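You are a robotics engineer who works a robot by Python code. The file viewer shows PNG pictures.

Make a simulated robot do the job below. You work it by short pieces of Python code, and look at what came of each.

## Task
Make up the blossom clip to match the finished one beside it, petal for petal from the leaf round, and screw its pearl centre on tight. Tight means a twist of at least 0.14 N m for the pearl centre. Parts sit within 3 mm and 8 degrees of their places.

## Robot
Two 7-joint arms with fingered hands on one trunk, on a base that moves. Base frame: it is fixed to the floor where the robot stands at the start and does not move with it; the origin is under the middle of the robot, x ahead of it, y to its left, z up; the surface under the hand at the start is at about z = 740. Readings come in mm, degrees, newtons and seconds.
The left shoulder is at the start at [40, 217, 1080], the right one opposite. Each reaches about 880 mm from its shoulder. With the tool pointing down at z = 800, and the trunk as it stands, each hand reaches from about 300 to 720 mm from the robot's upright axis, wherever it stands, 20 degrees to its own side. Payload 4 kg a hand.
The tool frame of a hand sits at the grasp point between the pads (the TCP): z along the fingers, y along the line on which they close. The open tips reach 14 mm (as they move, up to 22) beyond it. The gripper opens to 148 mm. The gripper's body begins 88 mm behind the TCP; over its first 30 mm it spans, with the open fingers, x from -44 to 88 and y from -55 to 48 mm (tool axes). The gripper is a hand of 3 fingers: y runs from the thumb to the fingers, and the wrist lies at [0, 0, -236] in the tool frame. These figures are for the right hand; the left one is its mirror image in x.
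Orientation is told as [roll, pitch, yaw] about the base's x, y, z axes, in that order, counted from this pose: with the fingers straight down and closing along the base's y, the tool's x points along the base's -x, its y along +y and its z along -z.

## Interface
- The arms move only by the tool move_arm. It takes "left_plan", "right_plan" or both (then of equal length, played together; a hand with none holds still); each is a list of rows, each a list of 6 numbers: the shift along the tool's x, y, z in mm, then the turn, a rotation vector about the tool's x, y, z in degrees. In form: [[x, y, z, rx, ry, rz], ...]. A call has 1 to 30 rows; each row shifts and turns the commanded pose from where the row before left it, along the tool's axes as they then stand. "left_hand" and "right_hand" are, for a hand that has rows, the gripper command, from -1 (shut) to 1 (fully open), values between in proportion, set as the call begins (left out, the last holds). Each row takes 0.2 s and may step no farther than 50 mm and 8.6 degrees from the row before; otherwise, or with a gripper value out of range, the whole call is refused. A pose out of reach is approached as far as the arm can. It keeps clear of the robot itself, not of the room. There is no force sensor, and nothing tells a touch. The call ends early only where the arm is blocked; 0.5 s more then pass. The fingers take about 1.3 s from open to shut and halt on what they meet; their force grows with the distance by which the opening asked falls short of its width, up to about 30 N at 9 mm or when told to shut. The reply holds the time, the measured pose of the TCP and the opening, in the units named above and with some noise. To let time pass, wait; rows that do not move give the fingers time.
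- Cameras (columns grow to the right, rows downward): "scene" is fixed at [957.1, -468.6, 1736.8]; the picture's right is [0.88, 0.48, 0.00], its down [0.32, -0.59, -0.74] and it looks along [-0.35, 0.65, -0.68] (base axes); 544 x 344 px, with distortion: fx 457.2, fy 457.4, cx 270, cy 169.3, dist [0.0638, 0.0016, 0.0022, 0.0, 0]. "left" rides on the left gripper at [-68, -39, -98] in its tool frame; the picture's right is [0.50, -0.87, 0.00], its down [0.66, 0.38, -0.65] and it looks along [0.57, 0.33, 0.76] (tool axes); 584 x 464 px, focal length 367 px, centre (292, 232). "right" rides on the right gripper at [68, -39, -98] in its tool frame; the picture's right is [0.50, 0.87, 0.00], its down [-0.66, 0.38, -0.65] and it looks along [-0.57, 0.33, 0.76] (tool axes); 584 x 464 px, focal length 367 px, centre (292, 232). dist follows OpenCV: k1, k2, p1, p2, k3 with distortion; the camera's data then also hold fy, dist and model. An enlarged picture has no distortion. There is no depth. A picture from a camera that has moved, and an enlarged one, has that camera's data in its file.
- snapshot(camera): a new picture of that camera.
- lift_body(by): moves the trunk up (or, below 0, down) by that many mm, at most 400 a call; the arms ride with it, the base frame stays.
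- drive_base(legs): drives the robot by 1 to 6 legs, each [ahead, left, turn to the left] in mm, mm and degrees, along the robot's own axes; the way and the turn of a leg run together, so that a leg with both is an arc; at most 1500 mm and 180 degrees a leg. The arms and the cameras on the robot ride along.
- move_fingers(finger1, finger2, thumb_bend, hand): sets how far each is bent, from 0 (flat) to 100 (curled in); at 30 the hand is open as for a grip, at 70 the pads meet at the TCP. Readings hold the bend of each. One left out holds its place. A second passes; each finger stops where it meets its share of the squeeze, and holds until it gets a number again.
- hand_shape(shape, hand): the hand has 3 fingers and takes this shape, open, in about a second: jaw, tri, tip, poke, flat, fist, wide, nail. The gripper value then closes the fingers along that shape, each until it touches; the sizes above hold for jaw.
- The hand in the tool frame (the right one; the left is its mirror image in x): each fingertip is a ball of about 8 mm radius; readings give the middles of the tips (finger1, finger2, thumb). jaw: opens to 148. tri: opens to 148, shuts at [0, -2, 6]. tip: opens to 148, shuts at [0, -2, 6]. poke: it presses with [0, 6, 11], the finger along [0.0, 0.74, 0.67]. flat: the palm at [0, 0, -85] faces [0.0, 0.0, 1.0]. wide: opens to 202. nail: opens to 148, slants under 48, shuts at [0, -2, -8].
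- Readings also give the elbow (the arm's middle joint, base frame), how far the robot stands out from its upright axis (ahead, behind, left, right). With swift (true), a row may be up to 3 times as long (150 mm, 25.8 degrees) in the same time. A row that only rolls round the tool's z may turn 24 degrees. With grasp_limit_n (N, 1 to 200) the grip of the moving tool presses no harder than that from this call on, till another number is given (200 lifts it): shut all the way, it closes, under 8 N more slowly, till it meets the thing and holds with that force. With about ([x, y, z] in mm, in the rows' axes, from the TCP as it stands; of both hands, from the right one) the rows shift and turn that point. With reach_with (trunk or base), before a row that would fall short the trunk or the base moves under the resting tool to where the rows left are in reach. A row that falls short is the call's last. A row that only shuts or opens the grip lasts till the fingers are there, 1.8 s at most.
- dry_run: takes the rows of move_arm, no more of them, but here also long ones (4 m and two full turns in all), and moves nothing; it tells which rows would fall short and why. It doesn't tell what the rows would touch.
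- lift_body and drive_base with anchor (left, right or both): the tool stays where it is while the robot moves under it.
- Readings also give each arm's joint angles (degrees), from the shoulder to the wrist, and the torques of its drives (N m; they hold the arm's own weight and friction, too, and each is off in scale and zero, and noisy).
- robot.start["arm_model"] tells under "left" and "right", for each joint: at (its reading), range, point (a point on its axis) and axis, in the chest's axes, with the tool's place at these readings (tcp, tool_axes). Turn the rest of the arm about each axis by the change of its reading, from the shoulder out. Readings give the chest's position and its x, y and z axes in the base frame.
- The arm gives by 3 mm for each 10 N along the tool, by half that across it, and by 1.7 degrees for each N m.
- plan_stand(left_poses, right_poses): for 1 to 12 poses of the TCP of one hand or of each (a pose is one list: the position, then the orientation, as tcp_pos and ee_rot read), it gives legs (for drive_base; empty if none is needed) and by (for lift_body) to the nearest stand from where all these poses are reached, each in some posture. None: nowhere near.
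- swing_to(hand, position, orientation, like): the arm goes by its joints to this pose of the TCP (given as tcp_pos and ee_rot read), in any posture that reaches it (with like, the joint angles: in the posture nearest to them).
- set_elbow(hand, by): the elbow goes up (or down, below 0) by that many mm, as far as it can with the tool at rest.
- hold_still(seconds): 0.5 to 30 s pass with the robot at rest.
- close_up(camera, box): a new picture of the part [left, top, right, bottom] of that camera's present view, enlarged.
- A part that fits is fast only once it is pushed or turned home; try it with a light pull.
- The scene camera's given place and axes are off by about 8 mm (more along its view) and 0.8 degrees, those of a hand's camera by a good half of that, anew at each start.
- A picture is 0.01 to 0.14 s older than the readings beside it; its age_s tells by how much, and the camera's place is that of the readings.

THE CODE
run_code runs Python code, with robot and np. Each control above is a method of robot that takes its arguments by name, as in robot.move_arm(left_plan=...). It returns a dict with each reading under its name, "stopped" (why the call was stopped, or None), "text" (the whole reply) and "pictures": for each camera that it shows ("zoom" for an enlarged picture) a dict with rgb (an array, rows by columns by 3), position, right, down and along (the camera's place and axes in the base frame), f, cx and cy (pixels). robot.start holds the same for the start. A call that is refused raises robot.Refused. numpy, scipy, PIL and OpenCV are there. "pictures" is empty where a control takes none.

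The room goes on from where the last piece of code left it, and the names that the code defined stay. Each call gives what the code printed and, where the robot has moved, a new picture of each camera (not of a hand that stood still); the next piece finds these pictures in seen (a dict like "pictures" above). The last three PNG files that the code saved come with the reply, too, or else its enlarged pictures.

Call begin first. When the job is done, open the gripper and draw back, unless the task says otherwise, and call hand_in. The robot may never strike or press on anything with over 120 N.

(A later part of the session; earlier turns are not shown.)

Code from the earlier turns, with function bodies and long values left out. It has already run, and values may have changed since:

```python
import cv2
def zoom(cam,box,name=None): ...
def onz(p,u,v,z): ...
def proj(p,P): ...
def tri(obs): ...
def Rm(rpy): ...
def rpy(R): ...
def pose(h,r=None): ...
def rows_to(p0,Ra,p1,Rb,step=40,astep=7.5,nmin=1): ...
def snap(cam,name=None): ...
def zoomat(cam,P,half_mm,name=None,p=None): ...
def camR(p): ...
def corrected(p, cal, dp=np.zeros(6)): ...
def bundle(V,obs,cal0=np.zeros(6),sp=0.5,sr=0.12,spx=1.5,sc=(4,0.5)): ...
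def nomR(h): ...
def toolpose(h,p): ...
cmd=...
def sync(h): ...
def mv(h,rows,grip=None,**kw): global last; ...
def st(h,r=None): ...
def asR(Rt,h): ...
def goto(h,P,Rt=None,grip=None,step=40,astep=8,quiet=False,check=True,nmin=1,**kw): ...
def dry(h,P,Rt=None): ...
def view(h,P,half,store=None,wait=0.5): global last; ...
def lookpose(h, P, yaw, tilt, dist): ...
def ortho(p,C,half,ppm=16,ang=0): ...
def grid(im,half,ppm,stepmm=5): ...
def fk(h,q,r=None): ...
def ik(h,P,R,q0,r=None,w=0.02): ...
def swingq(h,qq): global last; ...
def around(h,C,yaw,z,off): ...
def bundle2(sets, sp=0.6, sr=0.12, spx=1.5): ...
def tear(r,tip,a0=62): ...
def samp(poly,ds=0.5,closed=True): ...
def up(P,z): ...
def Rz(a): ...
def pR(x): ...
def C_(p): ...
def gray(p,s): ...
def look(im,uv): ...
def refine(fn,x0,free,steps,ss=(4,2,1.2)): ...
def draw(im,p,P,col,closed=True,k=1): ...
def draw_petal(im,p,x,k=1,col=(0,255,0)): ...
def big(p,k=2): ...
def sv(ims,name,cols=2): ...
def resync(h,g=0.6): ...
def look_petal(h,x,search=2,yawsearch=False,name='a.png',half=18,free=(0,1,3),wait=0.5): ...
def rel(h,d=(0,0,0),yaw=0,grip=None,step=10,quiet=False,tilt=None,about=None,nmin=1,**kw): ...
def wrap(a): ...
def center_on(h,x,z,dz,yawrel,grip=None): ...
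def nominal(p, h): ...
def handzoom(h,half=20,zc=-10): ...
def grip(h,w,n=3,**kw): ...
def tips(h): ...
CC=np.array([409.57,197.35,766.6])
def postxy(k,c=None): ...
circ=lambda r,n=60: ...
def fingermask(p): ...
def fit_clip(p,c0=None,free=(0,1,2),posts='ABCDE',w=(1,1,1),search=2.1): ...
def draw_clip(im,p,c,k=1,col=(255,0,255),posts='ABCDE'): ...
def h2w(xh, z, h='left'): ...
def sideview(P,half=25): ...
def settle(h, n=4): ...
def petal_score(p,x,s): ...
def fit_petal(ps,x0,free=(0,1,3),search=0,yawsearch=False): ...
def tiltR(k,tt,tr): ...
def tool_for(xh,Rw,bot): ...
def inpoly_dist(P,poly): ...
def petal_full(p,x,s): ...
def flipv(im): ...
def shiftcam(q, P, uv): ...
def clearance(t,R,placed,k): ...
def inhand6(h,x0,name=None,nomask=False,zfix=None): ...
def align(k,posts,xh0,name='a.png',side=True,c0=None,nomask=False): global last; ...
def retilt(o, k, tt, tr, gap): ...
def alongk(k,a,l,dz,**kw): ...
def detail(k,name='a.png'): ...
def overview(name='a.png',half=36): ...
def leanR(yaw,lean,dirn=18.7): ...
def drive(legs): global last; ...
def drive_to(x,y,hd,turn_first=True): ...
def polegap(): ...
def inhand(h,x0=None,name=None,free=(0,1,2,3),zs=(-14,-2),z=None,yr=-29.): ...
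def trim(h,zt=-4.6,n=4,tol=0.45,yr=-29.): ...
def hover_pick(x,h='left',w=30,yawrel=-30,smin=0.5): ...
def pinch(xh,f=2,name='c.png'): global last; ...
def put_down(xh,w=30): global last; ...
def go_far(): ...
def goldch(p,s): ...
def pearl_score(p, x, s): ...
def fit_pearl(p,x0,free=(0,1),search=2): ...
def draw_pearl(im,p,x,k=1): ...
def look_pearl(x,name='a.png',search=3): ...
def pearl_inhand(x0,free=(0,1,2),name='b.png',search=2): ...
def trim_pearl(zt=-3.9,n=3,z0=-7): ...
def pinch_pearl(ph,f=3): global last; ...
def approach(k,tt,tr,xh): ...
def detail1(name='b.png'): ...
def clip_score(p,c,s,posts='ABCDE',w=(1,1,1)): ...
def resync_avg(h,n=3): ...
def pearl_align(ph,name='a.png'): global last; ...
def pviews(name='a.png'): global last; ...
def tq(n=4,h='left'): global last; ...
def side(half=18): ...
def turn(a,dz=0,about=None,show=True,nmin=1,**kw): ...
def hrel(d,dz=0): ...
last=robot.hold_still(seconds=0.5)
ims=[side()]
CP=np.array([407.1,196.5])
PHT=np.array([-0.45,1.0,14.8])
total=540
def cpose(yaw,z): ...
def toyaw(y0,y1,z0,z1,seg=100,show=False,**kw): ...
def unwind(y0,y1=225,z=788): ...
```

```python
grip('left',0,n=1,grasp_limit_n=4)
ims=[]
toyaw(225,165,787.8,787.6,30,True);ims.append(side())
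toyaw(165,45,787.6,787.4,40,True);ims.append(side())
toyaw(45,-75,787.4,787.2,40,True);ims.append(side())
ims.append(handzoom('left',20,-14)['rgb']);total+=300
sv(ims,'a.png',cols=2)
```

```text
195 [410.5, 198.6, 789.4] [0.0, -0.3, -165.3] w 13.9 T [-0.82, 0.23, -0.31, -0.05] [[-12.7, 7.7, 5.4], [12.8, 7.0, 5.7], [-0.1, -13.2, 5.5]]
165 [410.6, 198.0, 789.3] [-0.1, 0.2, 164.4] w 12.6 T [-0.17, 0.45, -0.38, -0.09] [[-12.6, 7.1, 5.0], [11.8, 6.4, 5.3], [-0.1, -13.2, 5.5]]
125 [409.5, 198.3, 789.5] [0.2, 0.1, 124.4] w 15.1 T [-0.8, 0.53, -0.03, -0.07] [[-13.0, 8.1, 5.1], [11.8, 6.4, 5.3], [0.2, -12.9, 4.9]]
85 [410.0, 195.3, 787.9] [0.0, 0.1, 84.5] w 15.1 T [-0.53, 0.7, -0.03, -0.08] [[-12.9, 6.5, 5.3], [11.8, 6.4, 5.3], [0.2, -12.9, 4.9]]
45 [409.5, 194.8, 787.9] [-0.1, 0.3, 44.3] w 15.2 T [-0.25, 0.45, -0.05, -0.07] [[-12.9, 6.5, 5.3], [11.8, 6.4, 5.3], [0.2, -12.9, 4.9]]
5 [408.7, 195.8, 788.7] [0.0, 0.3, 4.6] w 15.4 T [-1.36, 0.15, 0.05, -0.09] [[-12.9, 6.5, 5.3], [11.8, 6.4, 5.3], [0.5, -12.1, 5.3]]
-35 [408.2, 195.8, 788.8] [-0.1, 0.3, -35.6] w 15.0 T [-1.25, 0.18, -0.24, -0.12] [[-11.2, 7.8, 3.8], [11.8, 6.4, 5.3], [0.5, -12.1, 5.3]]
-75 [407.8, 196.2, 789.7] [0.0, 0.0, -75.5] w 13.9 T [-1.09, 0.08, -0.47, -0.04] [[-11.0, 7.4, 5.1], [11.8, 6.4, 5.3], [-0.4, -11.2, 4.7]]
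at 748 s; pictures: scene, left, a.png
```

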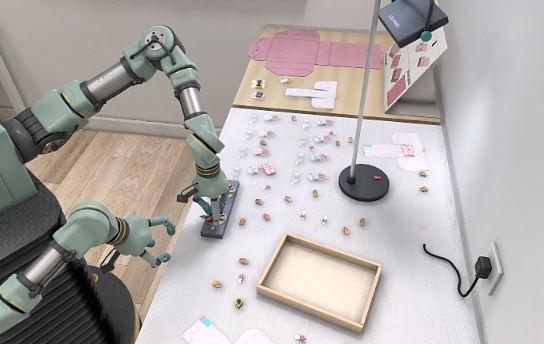

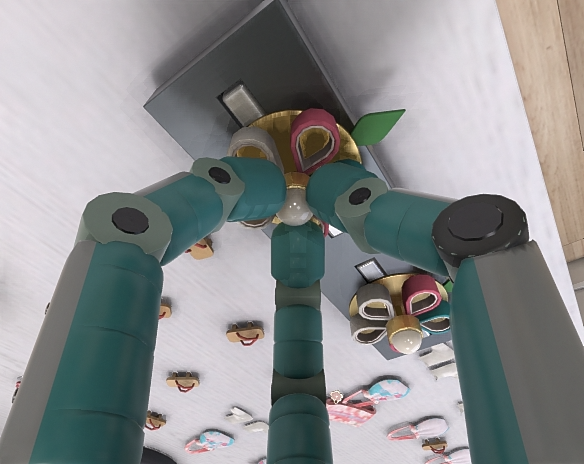

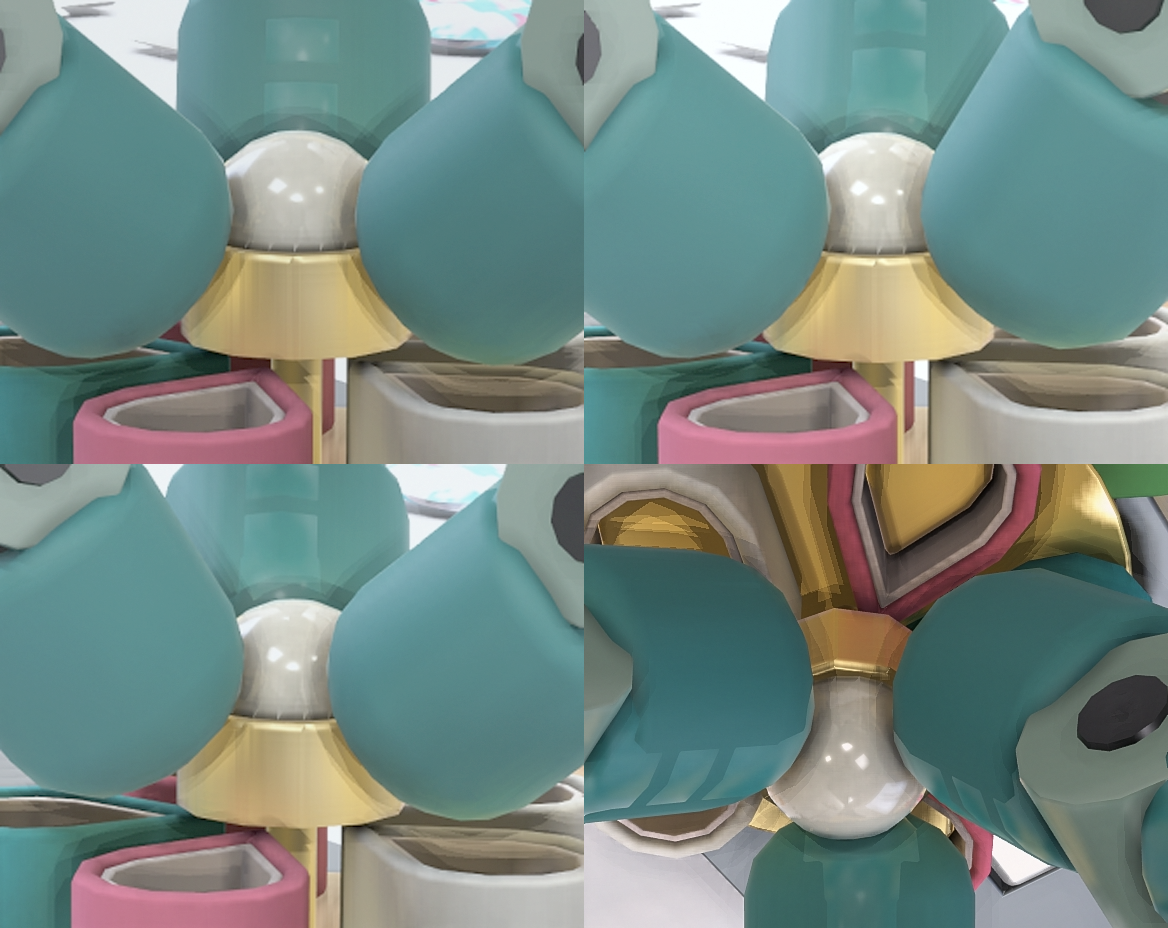

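```python
unwind(-75,165,788.0)
grip('left',23,n=3,grasp_limit_n=4)
ims=[]
for z in (787.2,786.4,785.6,784.8):
    goto('left',*cpose(165,z),check=False,quiet=True);print(z,tq(2),last['left_fingertips']);ims.append(side())
goto('left',*cpose(165,788),check=False)
sv(ims,'a.png',cols=2)
```

```text
left t 759.3 [409.7, 197.2, 790.3] [0.1, -0.2, 164.3] err [ 1.91 -0.15  2.3 ] [-0.04  0.22 -0.7 ] w 31.1 J [-31.5, 121.8, 10.3, 108.4, -88.7, 69.9, 94.8]
787.2 (array([ 8.85, 15.39,  5.38, -1.23,  0.1 , -0.21, -0.04]), array([410.2, 197.7, 788.3])) [[-16.9, 8.8, 6.0], [17.0, 9.9, 6.5], [0.1, -19.2, 5.4]]
786.4 (array([ 8.95, 16.06,  5.49, -1.28,  0.1 , -0.2 , -0.04]), array([409.1, 197.7, 788.7])) [[-16.9, 8.8, 6.0], [17.0, 9.9, 6.5], [0.1, -19.2, 5.4]]
785.6 (array([ 8.56, 15.44,  5.34, -1.25,  0.12, -0.23, -0.04]), array([409.55, 197.6 , 786.35])) [[-16.9, 8.8, 6.0], [17.0, 9.9, 6.5], [-0.4, -19.8, 4.3]]
784.8 (array([ 8.38, 14.81,  4.88, -1.19,  0.05, -0.29, -0.07]), array([409.85, 197.55, 786.25])) [[-17.3, 10.4, 6.2], [17.0, 9.9, 6.5], [0.1, -19.4, 6.0]]
left t 768.1 [410.0, 195.8, 789.7] [0.1, -0.2, 164.3] err [ 2.21 -1.55  1.7 ] [-0.04  0.22 -0.7 ] w 23.6 J [-31.6, 121.9, 10.4, 108.6, -88.6, 69.8, 95.0]
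at 768 s; pictures: scene, left, a.png
```

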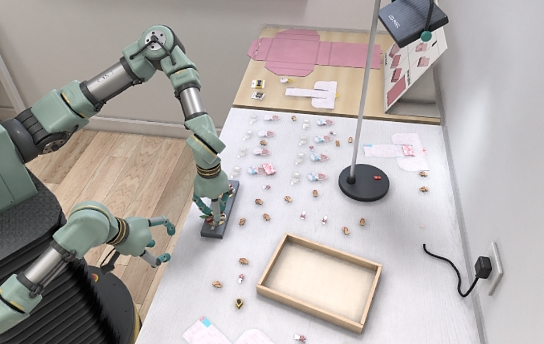

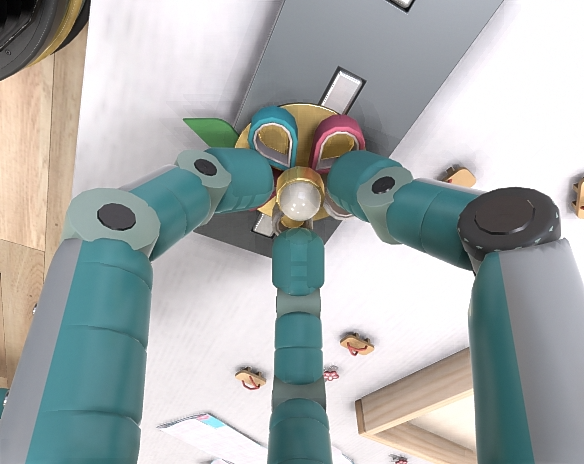

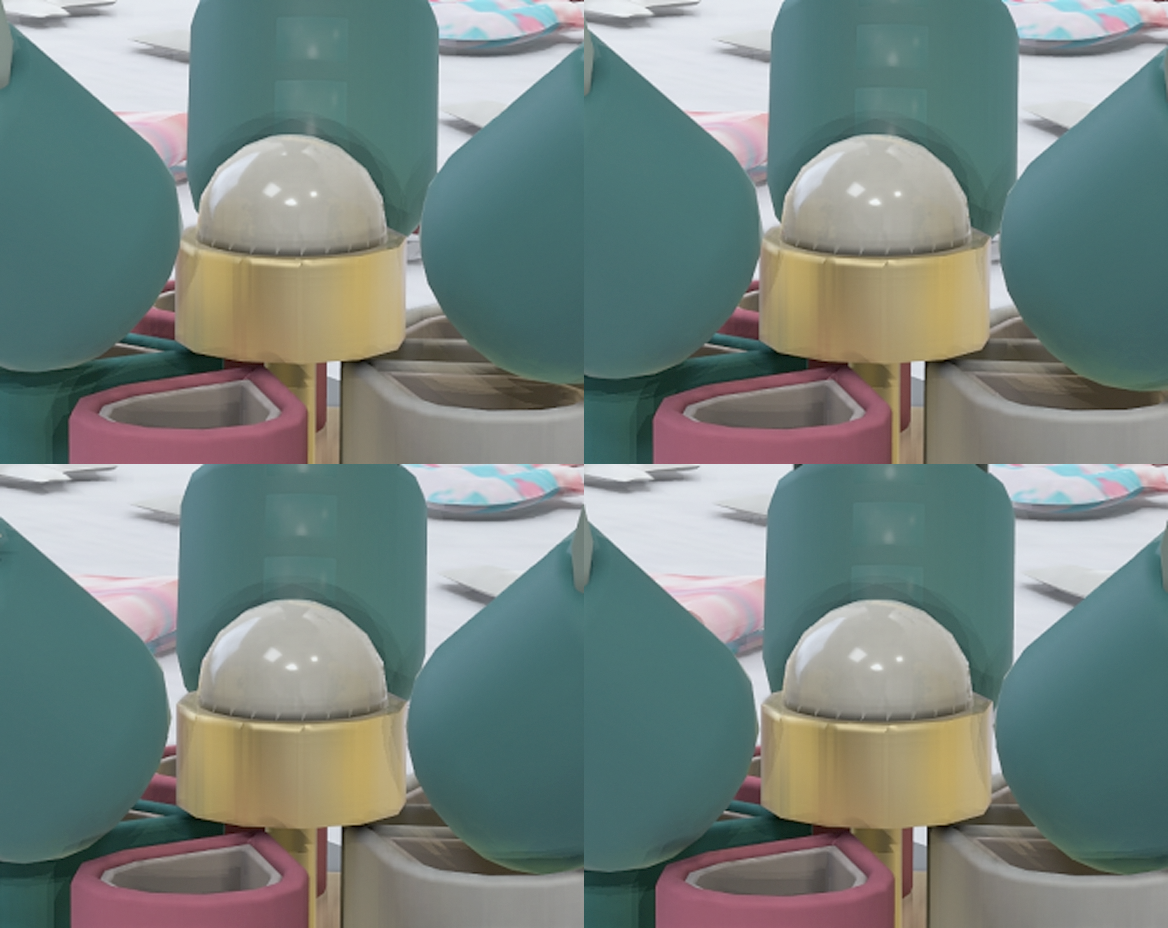

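```python
goto('left',*cpose(165,785.9),check=False,step=1);print(tq(2))
ims=[side()]
grip('left',0,n=1,grasp_limit_n=4)
ims.append(side())
toyaw(165,45,785.9,785.8,30,True);ims.append(side())
toyaw(45,-75,785.8,785.7,30,True);ims.append(side())
total+=240
sv(ims,'a.png',cols=2)
```

```text
left t 768.7 [408.2, 198.4, 787.6] [0.1, -0.2, 164.3] err [0.41 1.05 1.7 ] [-0.04  0.22 -0.7 ] w 23.6 J [-31.7, 121.7, 10.2, 108.7, -88.8, 69.5, 95.2]
(array([ 8.97, 15.57,  5.33, -1.3 ,  0.1 , -0.2 , -0.04]), array([408.2, 198.4, 787.1]))
135 [410.3, 197.3, 787.3] [0.2, -0.1, 134.4] w 15.3 T [-1.31, -0.01, -0.28, -0.08] [[-12.2, 8.1, 6.1], [13.8, 6.7, 5.0], [0.3, -14.8, 4.8]]
105 [409.9, 197.0, 787.0] [-0.1, -0.2, 104.4] w 15.3 T [-1.06, -0.01, -0.59, -0.12] [[-12.8, 7.0, 6.0], [11.8, 7.6, 5.4], [0.3, -14.8, 4.8]]
75 [409.1, 196.5, 786.8] [0.1, 0.0, 74.3] w 15.4 T [-0.8, 0.39, -0.4, -0.1] [[-12.8, 7.0, 6.0], [12.0, 6.6, 4.9], [0.3, -14.8, 4.8]]
45 [409.8, 197.5, 787.1] [0.0, 0.0, 44.4] w 15.4 T [-1.39, 0.01, -0.55, -0.02] [[-11.6, 7.0, 5.6], [12.0, 6.6, 4.9], [0.3, -14.8, 4.8]]
15 [408.3, 195.8, 788.3] [0.0, 0.0, 14.4] w 15.4 T [-0.77, 0.54, -0.2, -0.1] [[-12.3, 7.2, 6.9], [12.0, 6.6, 4.9], [0.3, -14.8, 4.8]]
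-15 [408.5, 197.3, 787.1] [0.0, -0.1, -15.5] w 15.5 T [-0.43, 0.87, -0.03, -0.1] [[-11.8, 6.6, 6.3], [12.0, 6.6, 4.9], [0.3, -14.8, 4.8]]
-45 [408.2, 197.7, 787.4] [0.0, -0.3, -45.4] w 15.5 T [-0.51, 0.69, 0.41, -0.11] [[-13.0, 7.1, 6.3], [12.0, 6.6, 4.9], [0.3, -14.8, 4.8]]
-75 [408.5, 197.0, 786.8] [0.1, -0.1, -75.6] w 15.5 T [-0.41, 0.54, 0.45, -0.08] [[-12.8, 8.1, 5.8], [12.0, 6.6, 4.9], [-0.2, -15.2, 5.4]]
at 782 s; pictures: scene, left, a.png
```

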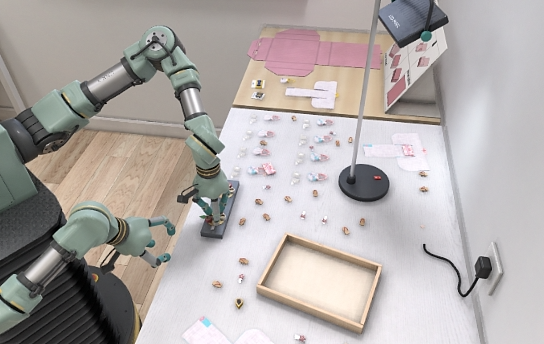

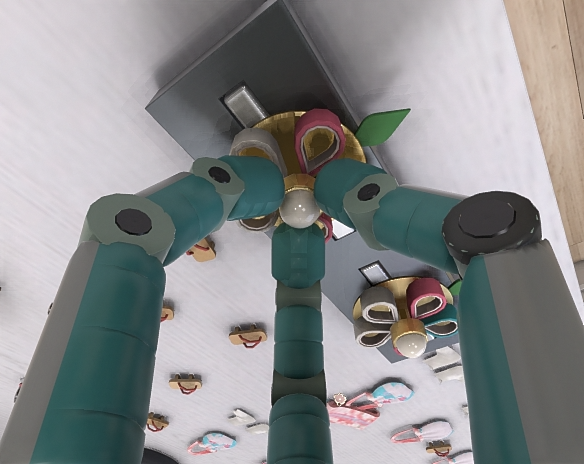

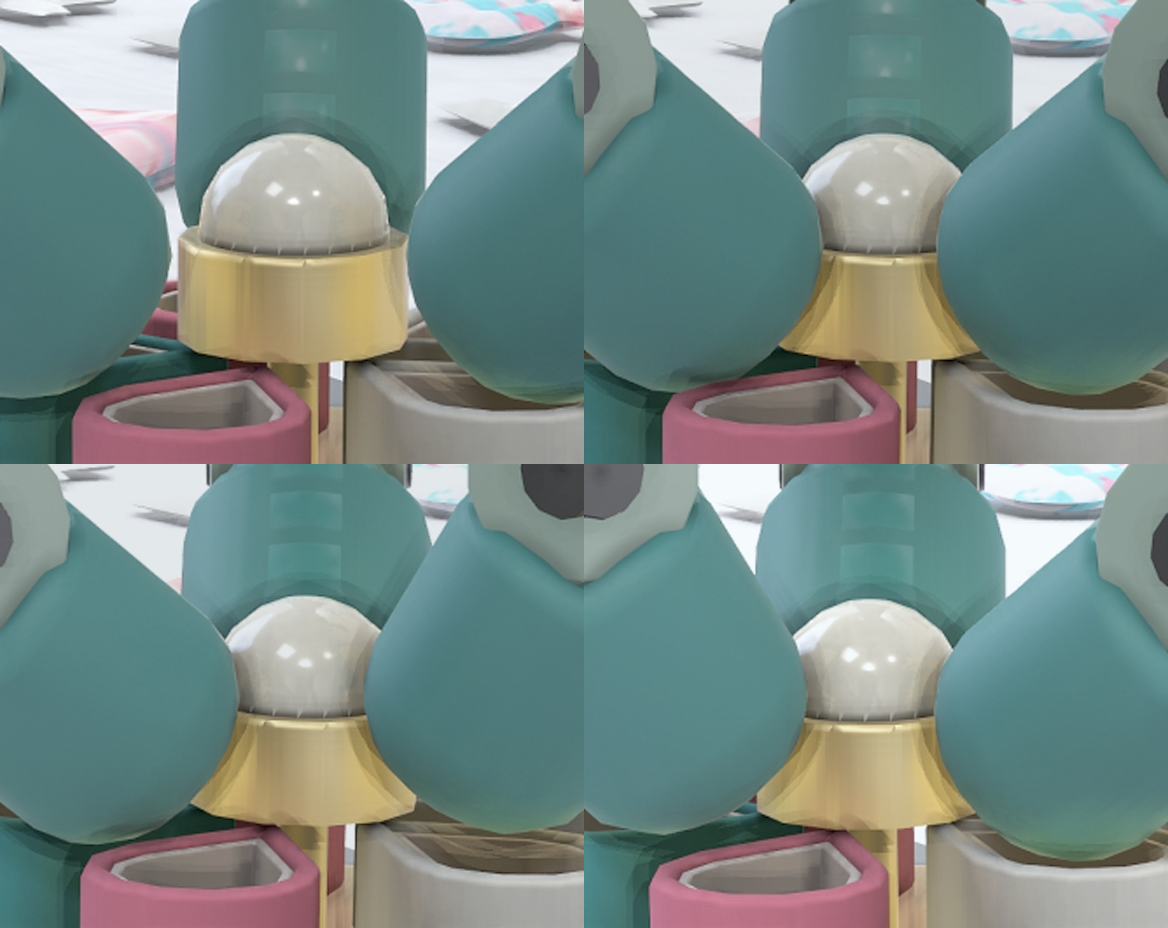

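```python
grip('left',32,n=3,grasp_limit_n=4)
goto('left',*cpose(-75,791),check=False)
last=robot.hold_still(seconds=0.5)
a=side(18);qr=sideview(CC+[0,0,7],9);b=(255*(flipv(qr['rgb'])/255.)**0.7).astype(np.uint8)
c=handzoom('left',34,-16)['rgb']
sv([a,b,c],'a.png',cols=2)
```

```text
left t 783.9 [408.3, 198.4, 791.0] [0.0, -0.2, -75.3] err [2.28 1.72 0.  ] [-0.19 -0.05 -0.3 ] w 33.4 J [-30.8, 121.0, 10.6, 109.1, -89.8, 70.8, -144.5]
at 784 s; pictures: scene, left, a.png
```

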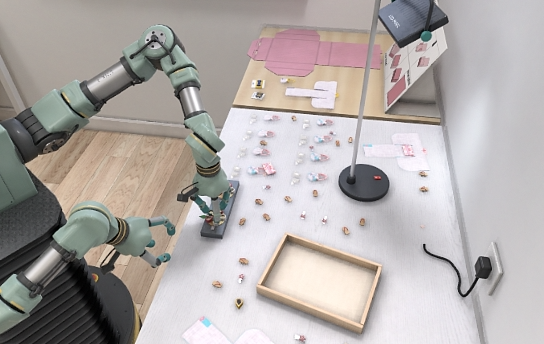

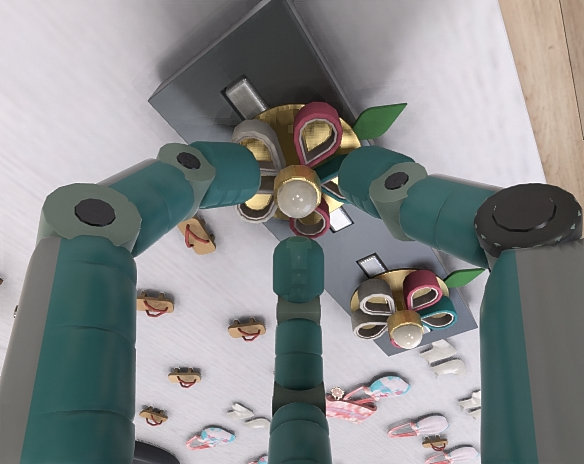

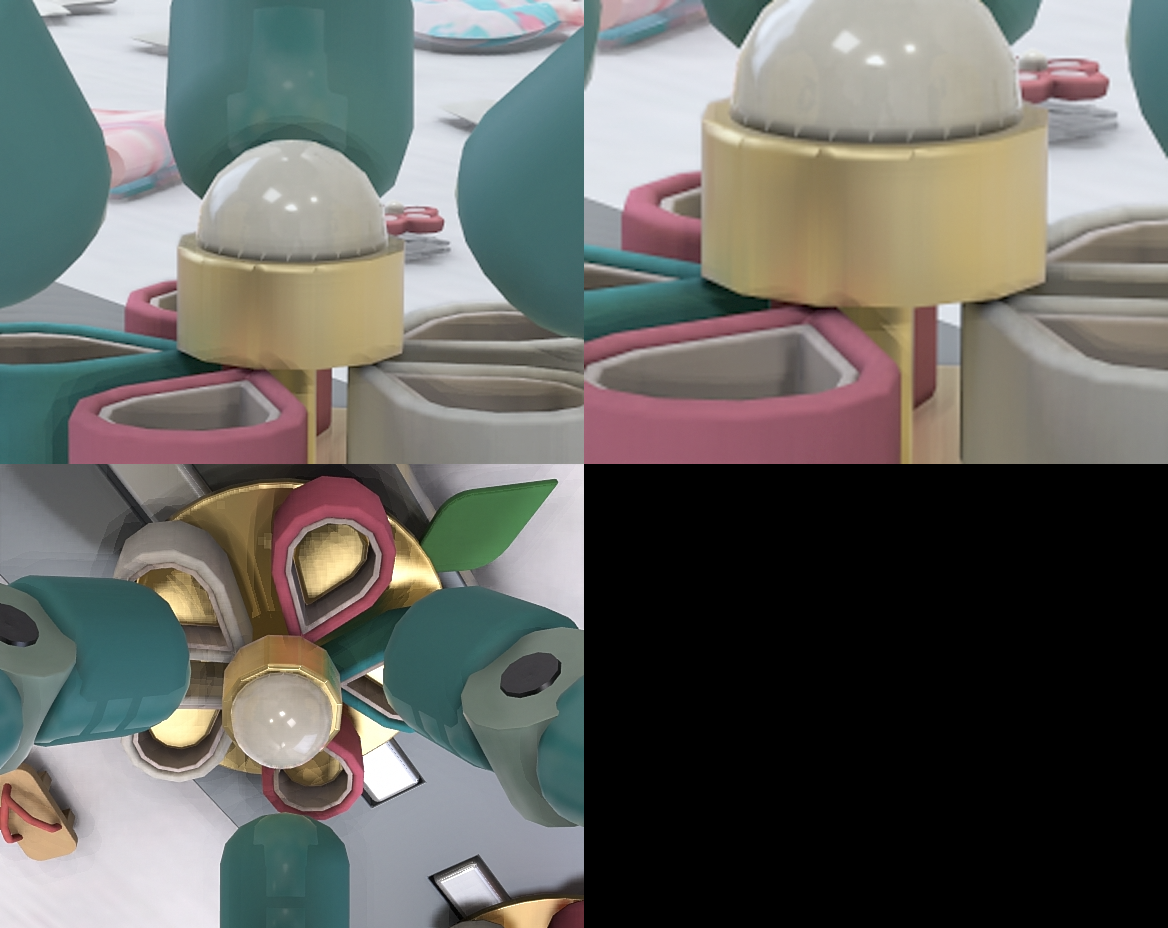

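```python
toyaw(-75,225,792,792)
goto('left',*cpose(225,786.0),check=False,step=1.5);print(tq(2))
grip('left',0,n=1,grasp_limit_n=4)
def facet():
    q=nominal(dict(f=366.8,cx=292.,cy=232.),'left');u,v=proj(q,[1,1.5,-8]);hw=34;hx=hw*584/464
    z=zoom('left',[u-hx,v-hw,u+hx,v+hw]);return cv2.resize(z['rgb'],None,fx=0.65,fy=0.65,interpolation=cv2.INTER_AREA)
ims=[facet()]
y=225
for i in range(5):
    toyaw(y,y-25,785.9,785.9,30,True);y-=25;ims.append(facet())
sv(ims,'a.png',cols=3)
```

```text
left t 794.7 [408.6, 199.5, 787.9] [0.1, -0.4, -135.8] err [1.89 1.97 1.9 ] [-0.35  0.21 -0.8 ] w 33.8 J [-31.2, 122.5, 8.7, 108.7, -87.3, 67.9, 154.8]
(array([ 9.07, 15.59,  5.25, -1.25,  0.12, -0.23, -0.07]), array([408.5 , 199.4 , 787.85]))
200 [409.0, 198.0, 787.7] [0.3, -0.3, -160.6] w 15.5 T [-0.9, 0.26, 0.19, 0.0] [[-13.0, 8.0, 4.7], [11.5, 5.9, 5.9], [-0.2, -14.1, 5.4]]
175 [409.8, 198.4, 788.1] [0.2, -0.1, 174.2] w 15.9 T [-1.17, 0.28, 0.24, -0.07] [[-13.0, 6.5, 6.1], [11.9, 7.2, 5.0], [-0.2, -14.1, 5.4]]
150 [409.5, 197.3, 788.1] [0.3, 0.0, 149.4] w 15.9 T [-0.81, 0.38, 0.38, -0.08] [[-13.0, 6.5, 6.1], [11.9, 7.2, 5.0], [-0.2, -14.1, 5.4]]
125 [410.0, 196.9, 788.1] [0.3, 0.0, 124.3] w 15.9 T [-0.93, -0.17, -0.36, -0.11] [[-13.0, 6.5, 6.1], [11.9, 7.2, 5.0], [-0.2, -14.1, 5.4]]
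100 [410.3, 196.0, 788.5] [0.1, 0.0, 99.4] w 15.6 T [-1.07, -0.15, -0.44, -0.06] [[-12.8, 7.2, 4.4], [11.5, 6.8, 4.6], [-0.2, -14.1, 5.4]]
at 804 s; pictures: scene, left, a.png
```

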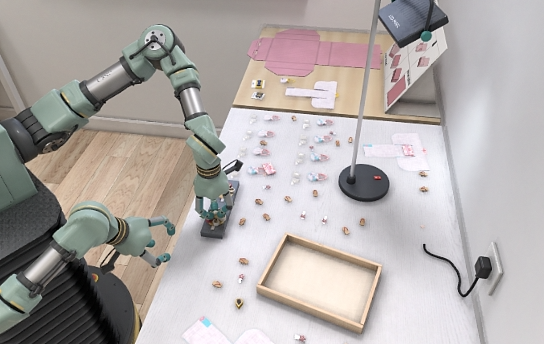

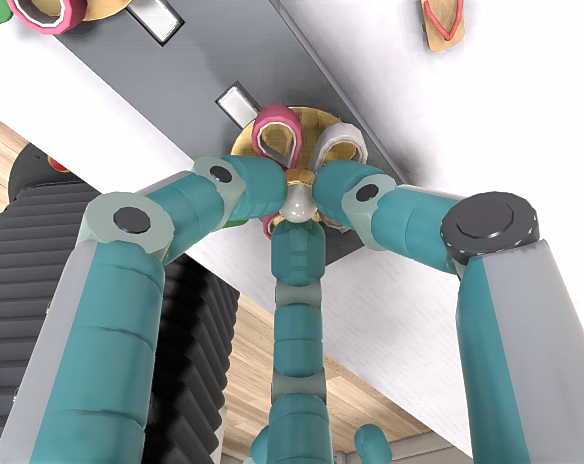

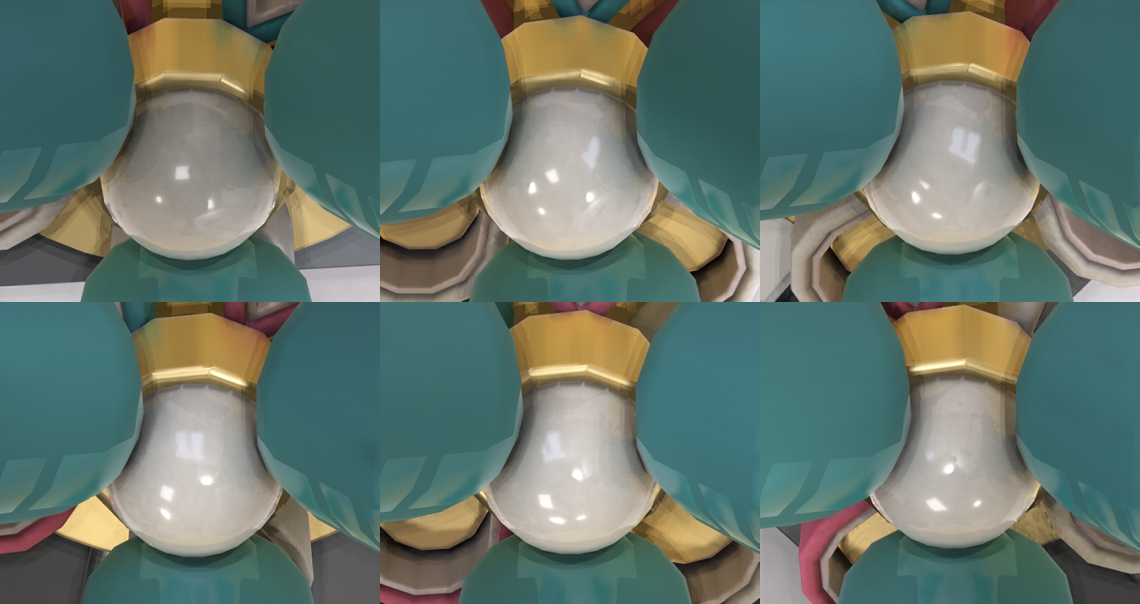

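```python
grip('left',24,n=2,grasp_limit_n=4)
goto('left',*cpose(100,788),check=False,quiet=True);goto('left',*cpose(100,785.2),check=False,step=1.5);print(tq(2))
grip('left',0,n=1,grasp_limit_n=4)
ims=[facet()]
y=100
for i in range(7):
    toyaw(y,y-25,785.1,785.1,30,True);y-=25;ims.append(facet())
sv(ims,'a.png',cols=4)
sv([side()],'b.png')
```

```text
left t 806.4 [409.2, 197.0, 786.6] [0.0, 0.0, 99.5] err [1.04 0.77 1.4 ] [-0.   0.  -0.5] w 23.1 J [-32.0, 122.2, 9.8, 108.7, -88.4, 68.4, 30.7]
(array([ 8.93, 15.1 ,  5.21, -1.07,  0.08, -0.24, -0.06]), array([409.1, 197. , 786.5]))
75 [410.4, 196.6, 787.3] [0.3, 0.2, 74.3] w 13.3 T [-1.09, 0.32, -0.11, -0.14] [[-11.6, 7.2, 6.0], [13.2, 6.5, 5.0], [0.4, -13.9, 5.5]]
50 [409.2, 196.4, 786.7] [0.2, 0.1, 49.3] w 13.4 T [-0.66, 0.28, -0.21, -0.15] [[-13.1, 7.0, 5.7], [12.5, 8.3, 5.1], [0.4, -13.9, 5.5]]
25 [408.8, 196.3, 787.0] [0.1, 0.2, 24.3] w 14.1 T [-0.79, 0.39, -0.08, -0.09] [[-13.1, 7.0, 5.7], [13.3, 8.1, 5.1], [0.4, -13.9, 5.5]]
0 [408.9, 196.4, 786.9] [-0.3, 0.0, -0.9] w 13.7 T [-0.69, 0.64, -0.04, -0.12] [[-12.6, 7.5, 6.4], [12.9, 6.9, 5.7], [0.4, -13.9, 5.5]]
-25 [409.0, 196.9, 786.0] [-0.1, 0.0, -25.9] w 13.6 T [-0.64, 0.59, 0.3, -0.13] [[-12.6, 7.9, 6.2], [12.8, 6.8, 5.3], [-0.4, -13.0, 6.7]]
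-50 [409.5, 197.1, 786.0] [0.1, -0.1, -50.5] w 13.2 T [-0.45, 0.3, 0.22, -0.17] [[-12.6, 7.9, 6.2], [12.0, 7.7, 6.7], [-0.3, -14.0, 5.9]]
-75 [409.1, 196.6, 786.2] [-0.1, -0.3, -75.8] w 13.3 T [-1.32, 0.06, 0.18, -0.13] [[-10.8, 4.5, 4.8], [13.6, 7.0, 5.5], [0.1, -12.9, 5.4]]
at 818 s; pictures: scene, left, a.png, b.png
```

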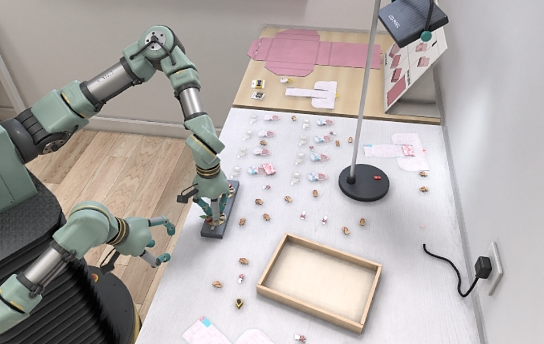

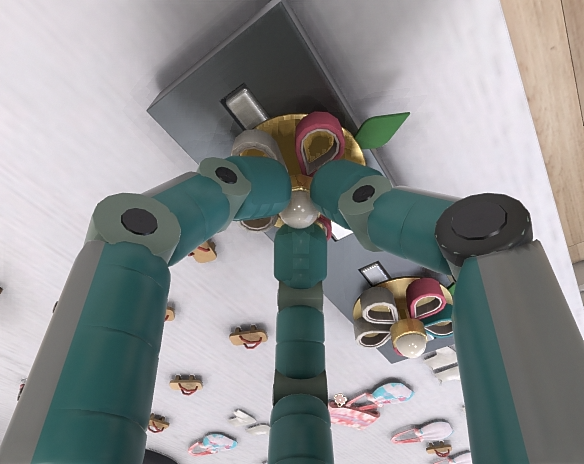

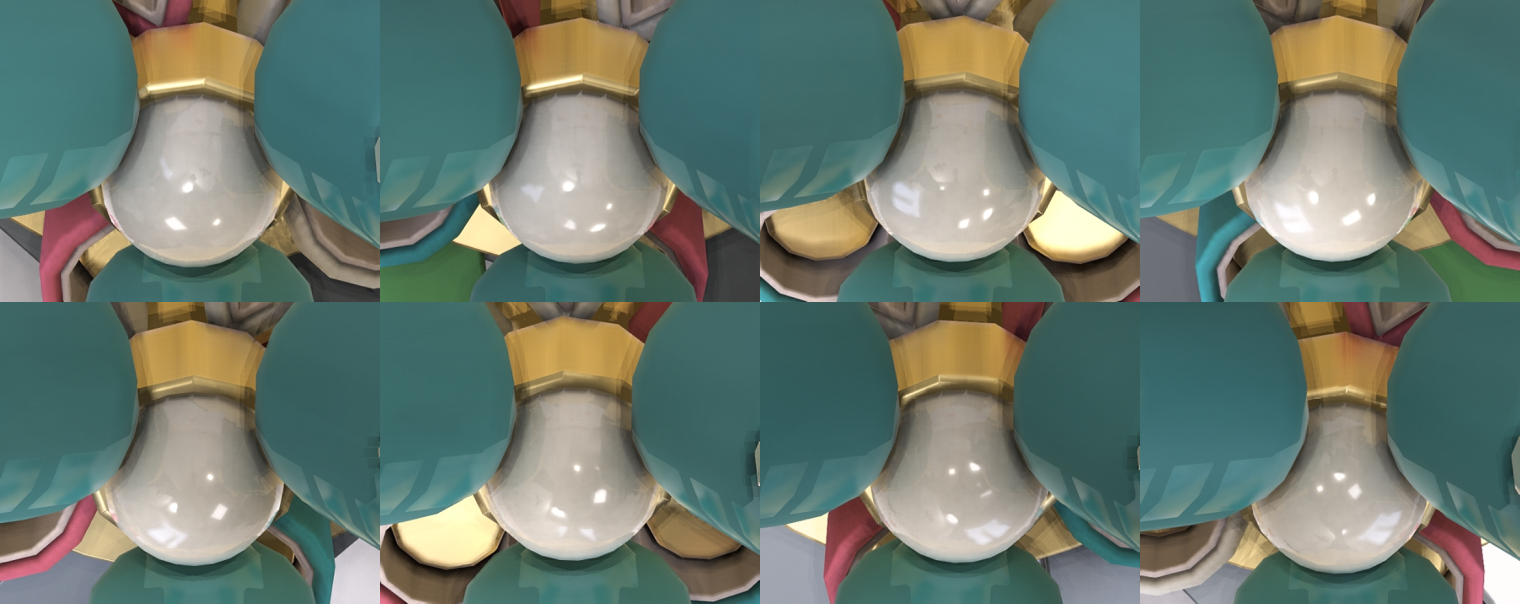

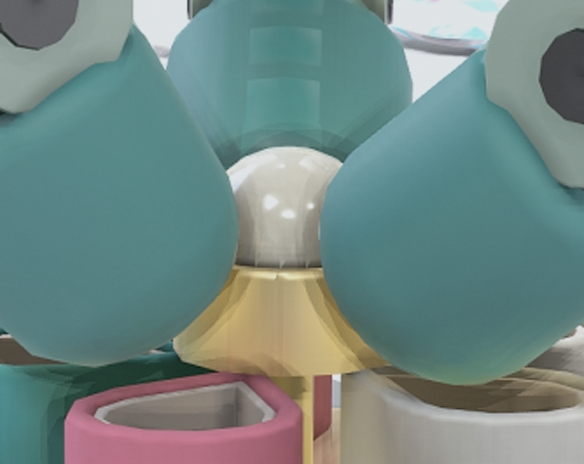

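```python
grip('left',32,n=3,grasp_limit_n=4)
goto('left',*cpose(-75,791),check=False)
last=robot.hold_still(seconds=0.5)
a=side(18);qr=sideview(CC+[0,0,7],9);b=(255*(flipv(qr['rgb'])/255.)**0.7).astype(np.uint8)
c=handzoom('left',34,-16)['rgb']
sv([a,b,c],'a.png',cols=2)
toyaw(-75,190,791,791)
y=190;B=[]
for i in range(14):
    goto('left',*cpose(y-3,791),check=False,quiet=True);y-=3
    t1=last['left_joint torques'][6];last=robot.hold_still(seconds=0.5);B.append([y,last['left_ee_rot'][2],last['left_joint angles'][6],t1,last['left_joint torques'][6]])
print(np.array(B));print(np.mean(B,0)[3:],np.std(B,0)[3:])
```

```text
left t 820.1 [407.9, 195.5, 792.2] [0.0, -0.2, -75.8] err [ 1.88 -1.18  1.2 ] [-0.19 -0.05 -0.8 ] w 32.7 J [-30.6, 121.6, 10.0, 109.1, -88.8, 70.0, -145.0]
[[ 187.   -173.6   116.2    -0.06   -0.03]
 [ 184.   -176.9   113.4    -0.09   -0.04]
 [ 181.   -179.5   110.5    -0.09   -0.03]
 [ 178.    177.3   107.4    -0.11   -0.02]
 [ 175.    174.3   104.     -0.08    0.  ]
 [ 172.    171.2   101.1    -0.03   -0.07]
 [ 169.    168.4    98.6    -0.01   -0.1 ]
 [ 166.    165.4    95.4    -0.09   -0.02]
 [ 163.    162.5    92.3    -0.1    -0.03]
 [ 160.    159.5    89.2    -0.07   -0.06]
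 [ 157.    156.3    86.1    -0.01   -0.05]
 [ 154.    153.4    83.1    -0.03   -0.06]
 [ 151.    150.5    80.6    -0.08   -0.02]
 [ 148.    147.4    77.3    -0.09   -0.02]]
[-0.07 -0.04] [0.03 0.03]
at 845 s; pictures: scene, left, a.png
```

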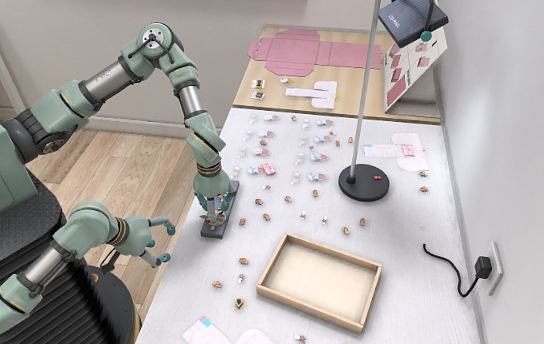

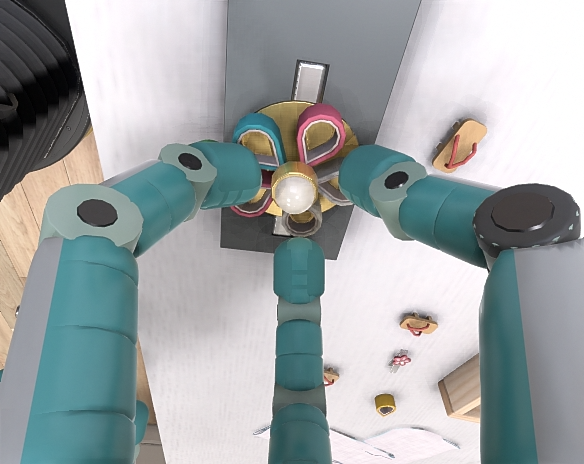

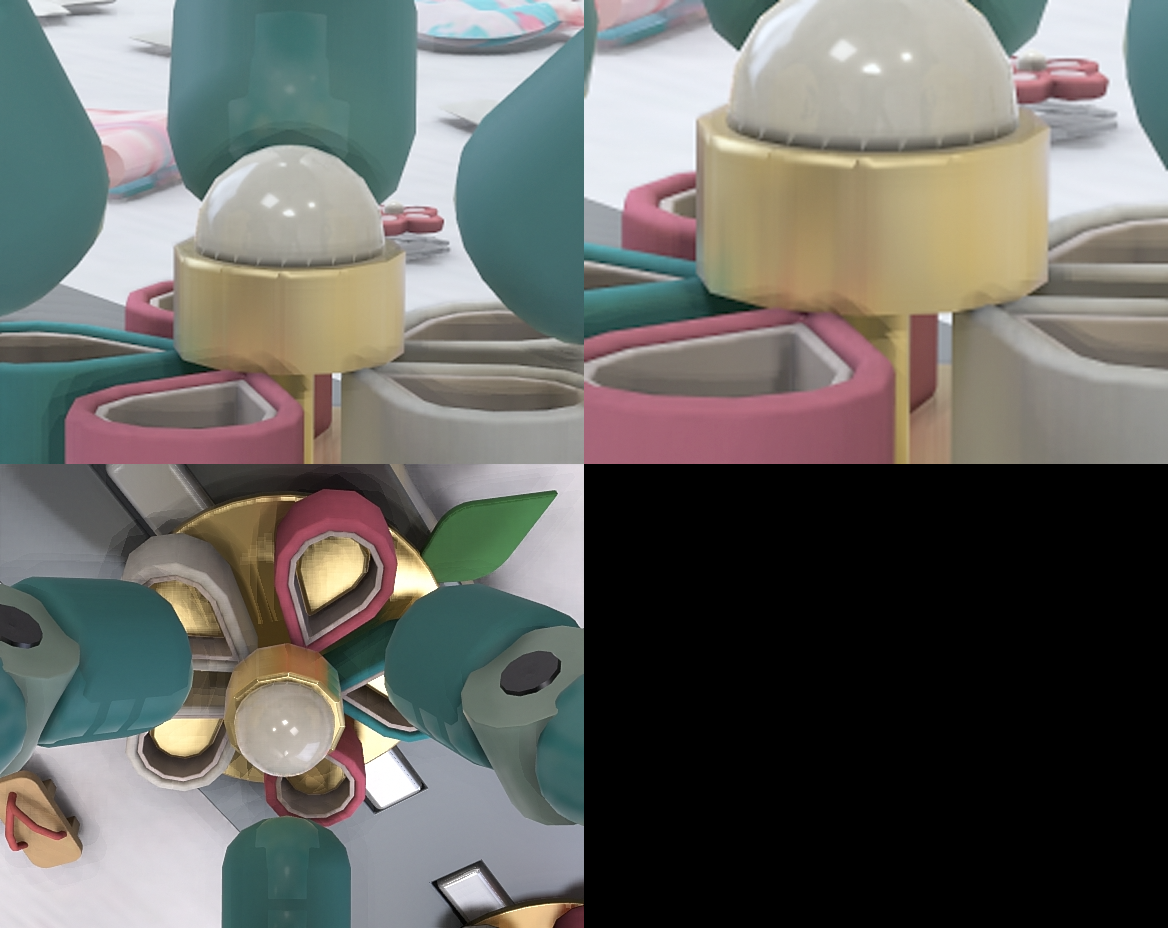

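```python
toyaw(148,180,791,791)
goto('left',*cpose(178,785.3),check=False,step=1.5);print(tq(2))
zS=zoom('scene',[180,165,260,250])['rgb']
grip('left',0,n=1,grasp_limit_n=14)
print(tq(1),last['left_gripper_width'],last['left_fingertips'])
ims=[facet()];sd=[side()]
y=178
def tstep(dy,z,n=2):
    global y,last
    y-=dy;goto('left',*cpose(y,z),check=False,quiet=True)
    t1=last['left_joint torques'][6];T=[]
    for k in range(n):
        last=robot.hold_still(seconds=0.5);T.append(last['left_joint torques'][6])
    print(y,last['left_ee_rot'],last['left_tcp_pos'],'w',last['left_gripper_width'],'T7',t1,T,last['left_joint torques'][:6],last['left_fingertips'])
    return np.mean(T)
for i in range(5):
    t=tstep(3,785.1,1);ims.append(facet())
    if t<-0.27:break
sd.append(side())
sv(ims,'a.png',cols=3);sv(sd,'b.png',cols=2)
```

```text
left t 847.7 [410.9, 197.1, 788.0] [0.2, -0.2, 177.4] err [ 3.32 -0.38  2.7 ] [-0.19  0.21 -0.6 ] w 32.7 J [-31.9, 122.6, 9.2, 108.4, -87.4, 68.0, 108.0]
(array([ 9.16, 16.01,  5.38, -1.21,  0.1 , -0.19, -0.04]), array([411.  , 197.1 , 788.05]))
(array([ 7.45, 14.75,  4.62, -0.68,  0.41, -0.24, -0.02]), array([410.9, 197.3, 788.5])) 11.3 [[-11.8, 6.7, 5.8], [10.3, 3.3, 4.4], [0.2, -12.2, 6.5]]
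175 [0.1, 0.1, 174.4] [410.9, 197.2, 788.7] w 11.3 T7 -0.15 [-0.07] [7.71, 14.24, 4.28, -0.37, 0.5, -0.27] [[-11.8, 6.7, 5.8], [10.3, 3.3, 4.4], [0.1, -11.6, 4.6]]
172 [0.2, 0.1, 171.6] [410.9, 197.2, 788.5] w 11.7 T7 -0.15 [-0.14] [6.89, 14.57, 4.5, -0.43, 0.45, -0.38] [[-10.8, 6.9, 4.6], [10.3, 3.3, 4.4], [-0.2, -11.5, 5.2]]
169 [0.2, 0.1, 168.6] [410.4, 197.3, 788.8] w 11.7 T7 -0.15 [-0.08] [6.59, 15.01, 4.08, -0.63, 0.41, -0.32] [[-10.8, 6.9, 4.6], [10.3, 3.3, 4.4], [-0.2, -11.5, 5.2]]
166 [0.4, 0.1, 165.6] [410.5, 197.4, 789.6] w 11.2 T7 -0.2 [-0.17] [6.93, 13.6, 4.0, -0.81, 0.18, -0.43] [[-10.5, 6.0, 4.5], [8.7, 5.0, 3.8], [-0.1, -10.4, 4.9]]
163 [0.4, -0.1, 162.3] [410.5, 197.6, 789.8] w 10.8 T7 -0.12 [-0.11] [6.94, 13.88, 3.61, -1.16, -0.19, -0.29] [[-9.8, 7.2, 4.5], [9.9, 3.5, 4.2], [-0.1, -10.4, 4.9]]
at 856 s; pictures: scene, left, a.png, b.png
```

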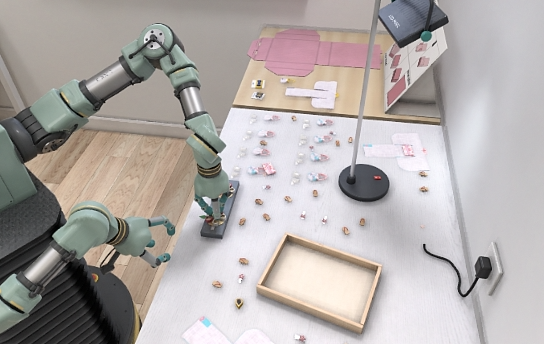

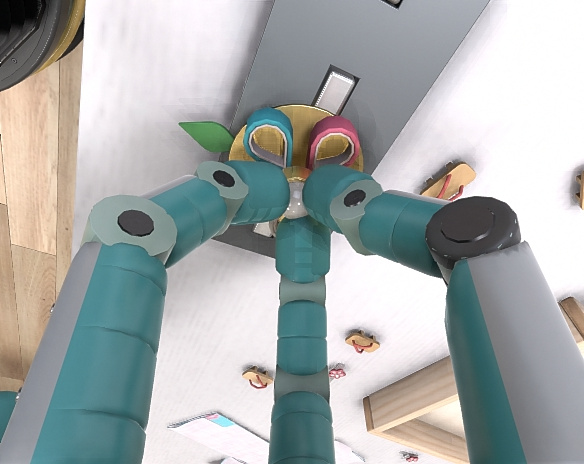

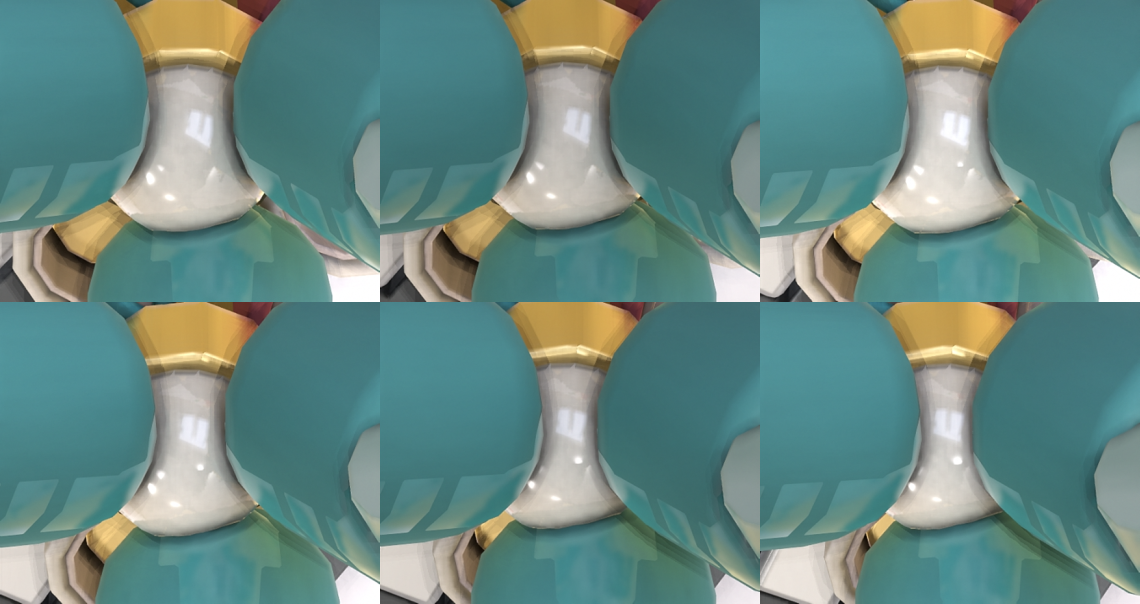

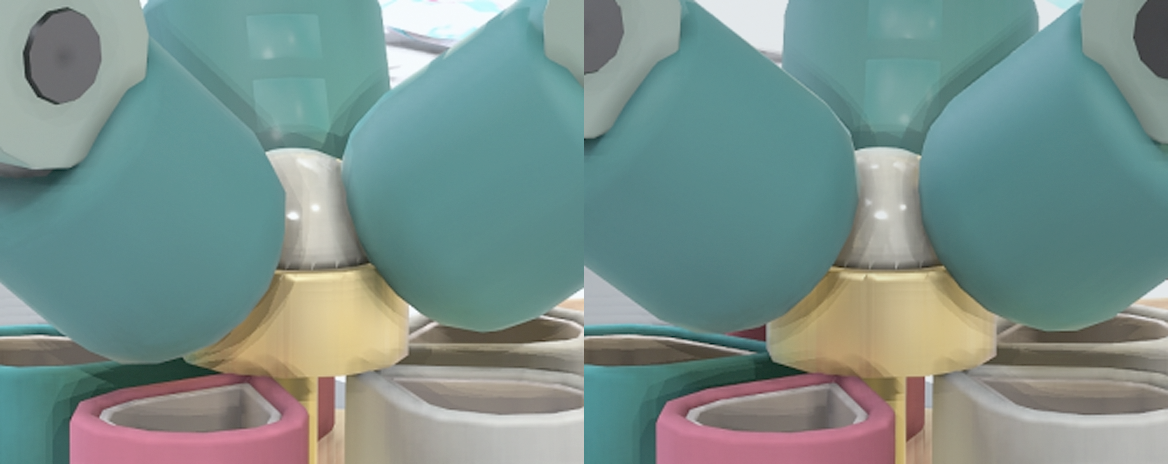

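```python
grip('left',26,n=3,grasp_limit_n=4)
goto('left',*cpose(y,788),check=False,quiet=True)
y=176
goto('left',*cpose(y,788),check=False,quiet=True)
ims=[]
z=785.6
for k in range(4):
    goto('left',*cpose(y,z),check=False,quiet=True,step=1.5);T,P=tq(2);print(z,T,P);ims.append(side())
    if P[2]<786.8:break
    z-=0.7
ims.append(handzoom('left',20,-14)['rgb'])
sv(ims,'a.png',cols=3)
```

```text
785.6 [ 9.01 15.41  5.18 -1.36  0.12 -0.19 -0.04] [410.7 198.4 787.7]
784.9 [ 8.94 15.76  5.22 -1.31  0.1  -0.2  -0.06] [410.7 198.4 787.7]
784.1999999999999 [ 9.03 15.69  5.17 -1.22  0.11 -0.21 -0.03] [409.8 198.9 786. ]
at 864 s; pictures: scene, left, a.png
```

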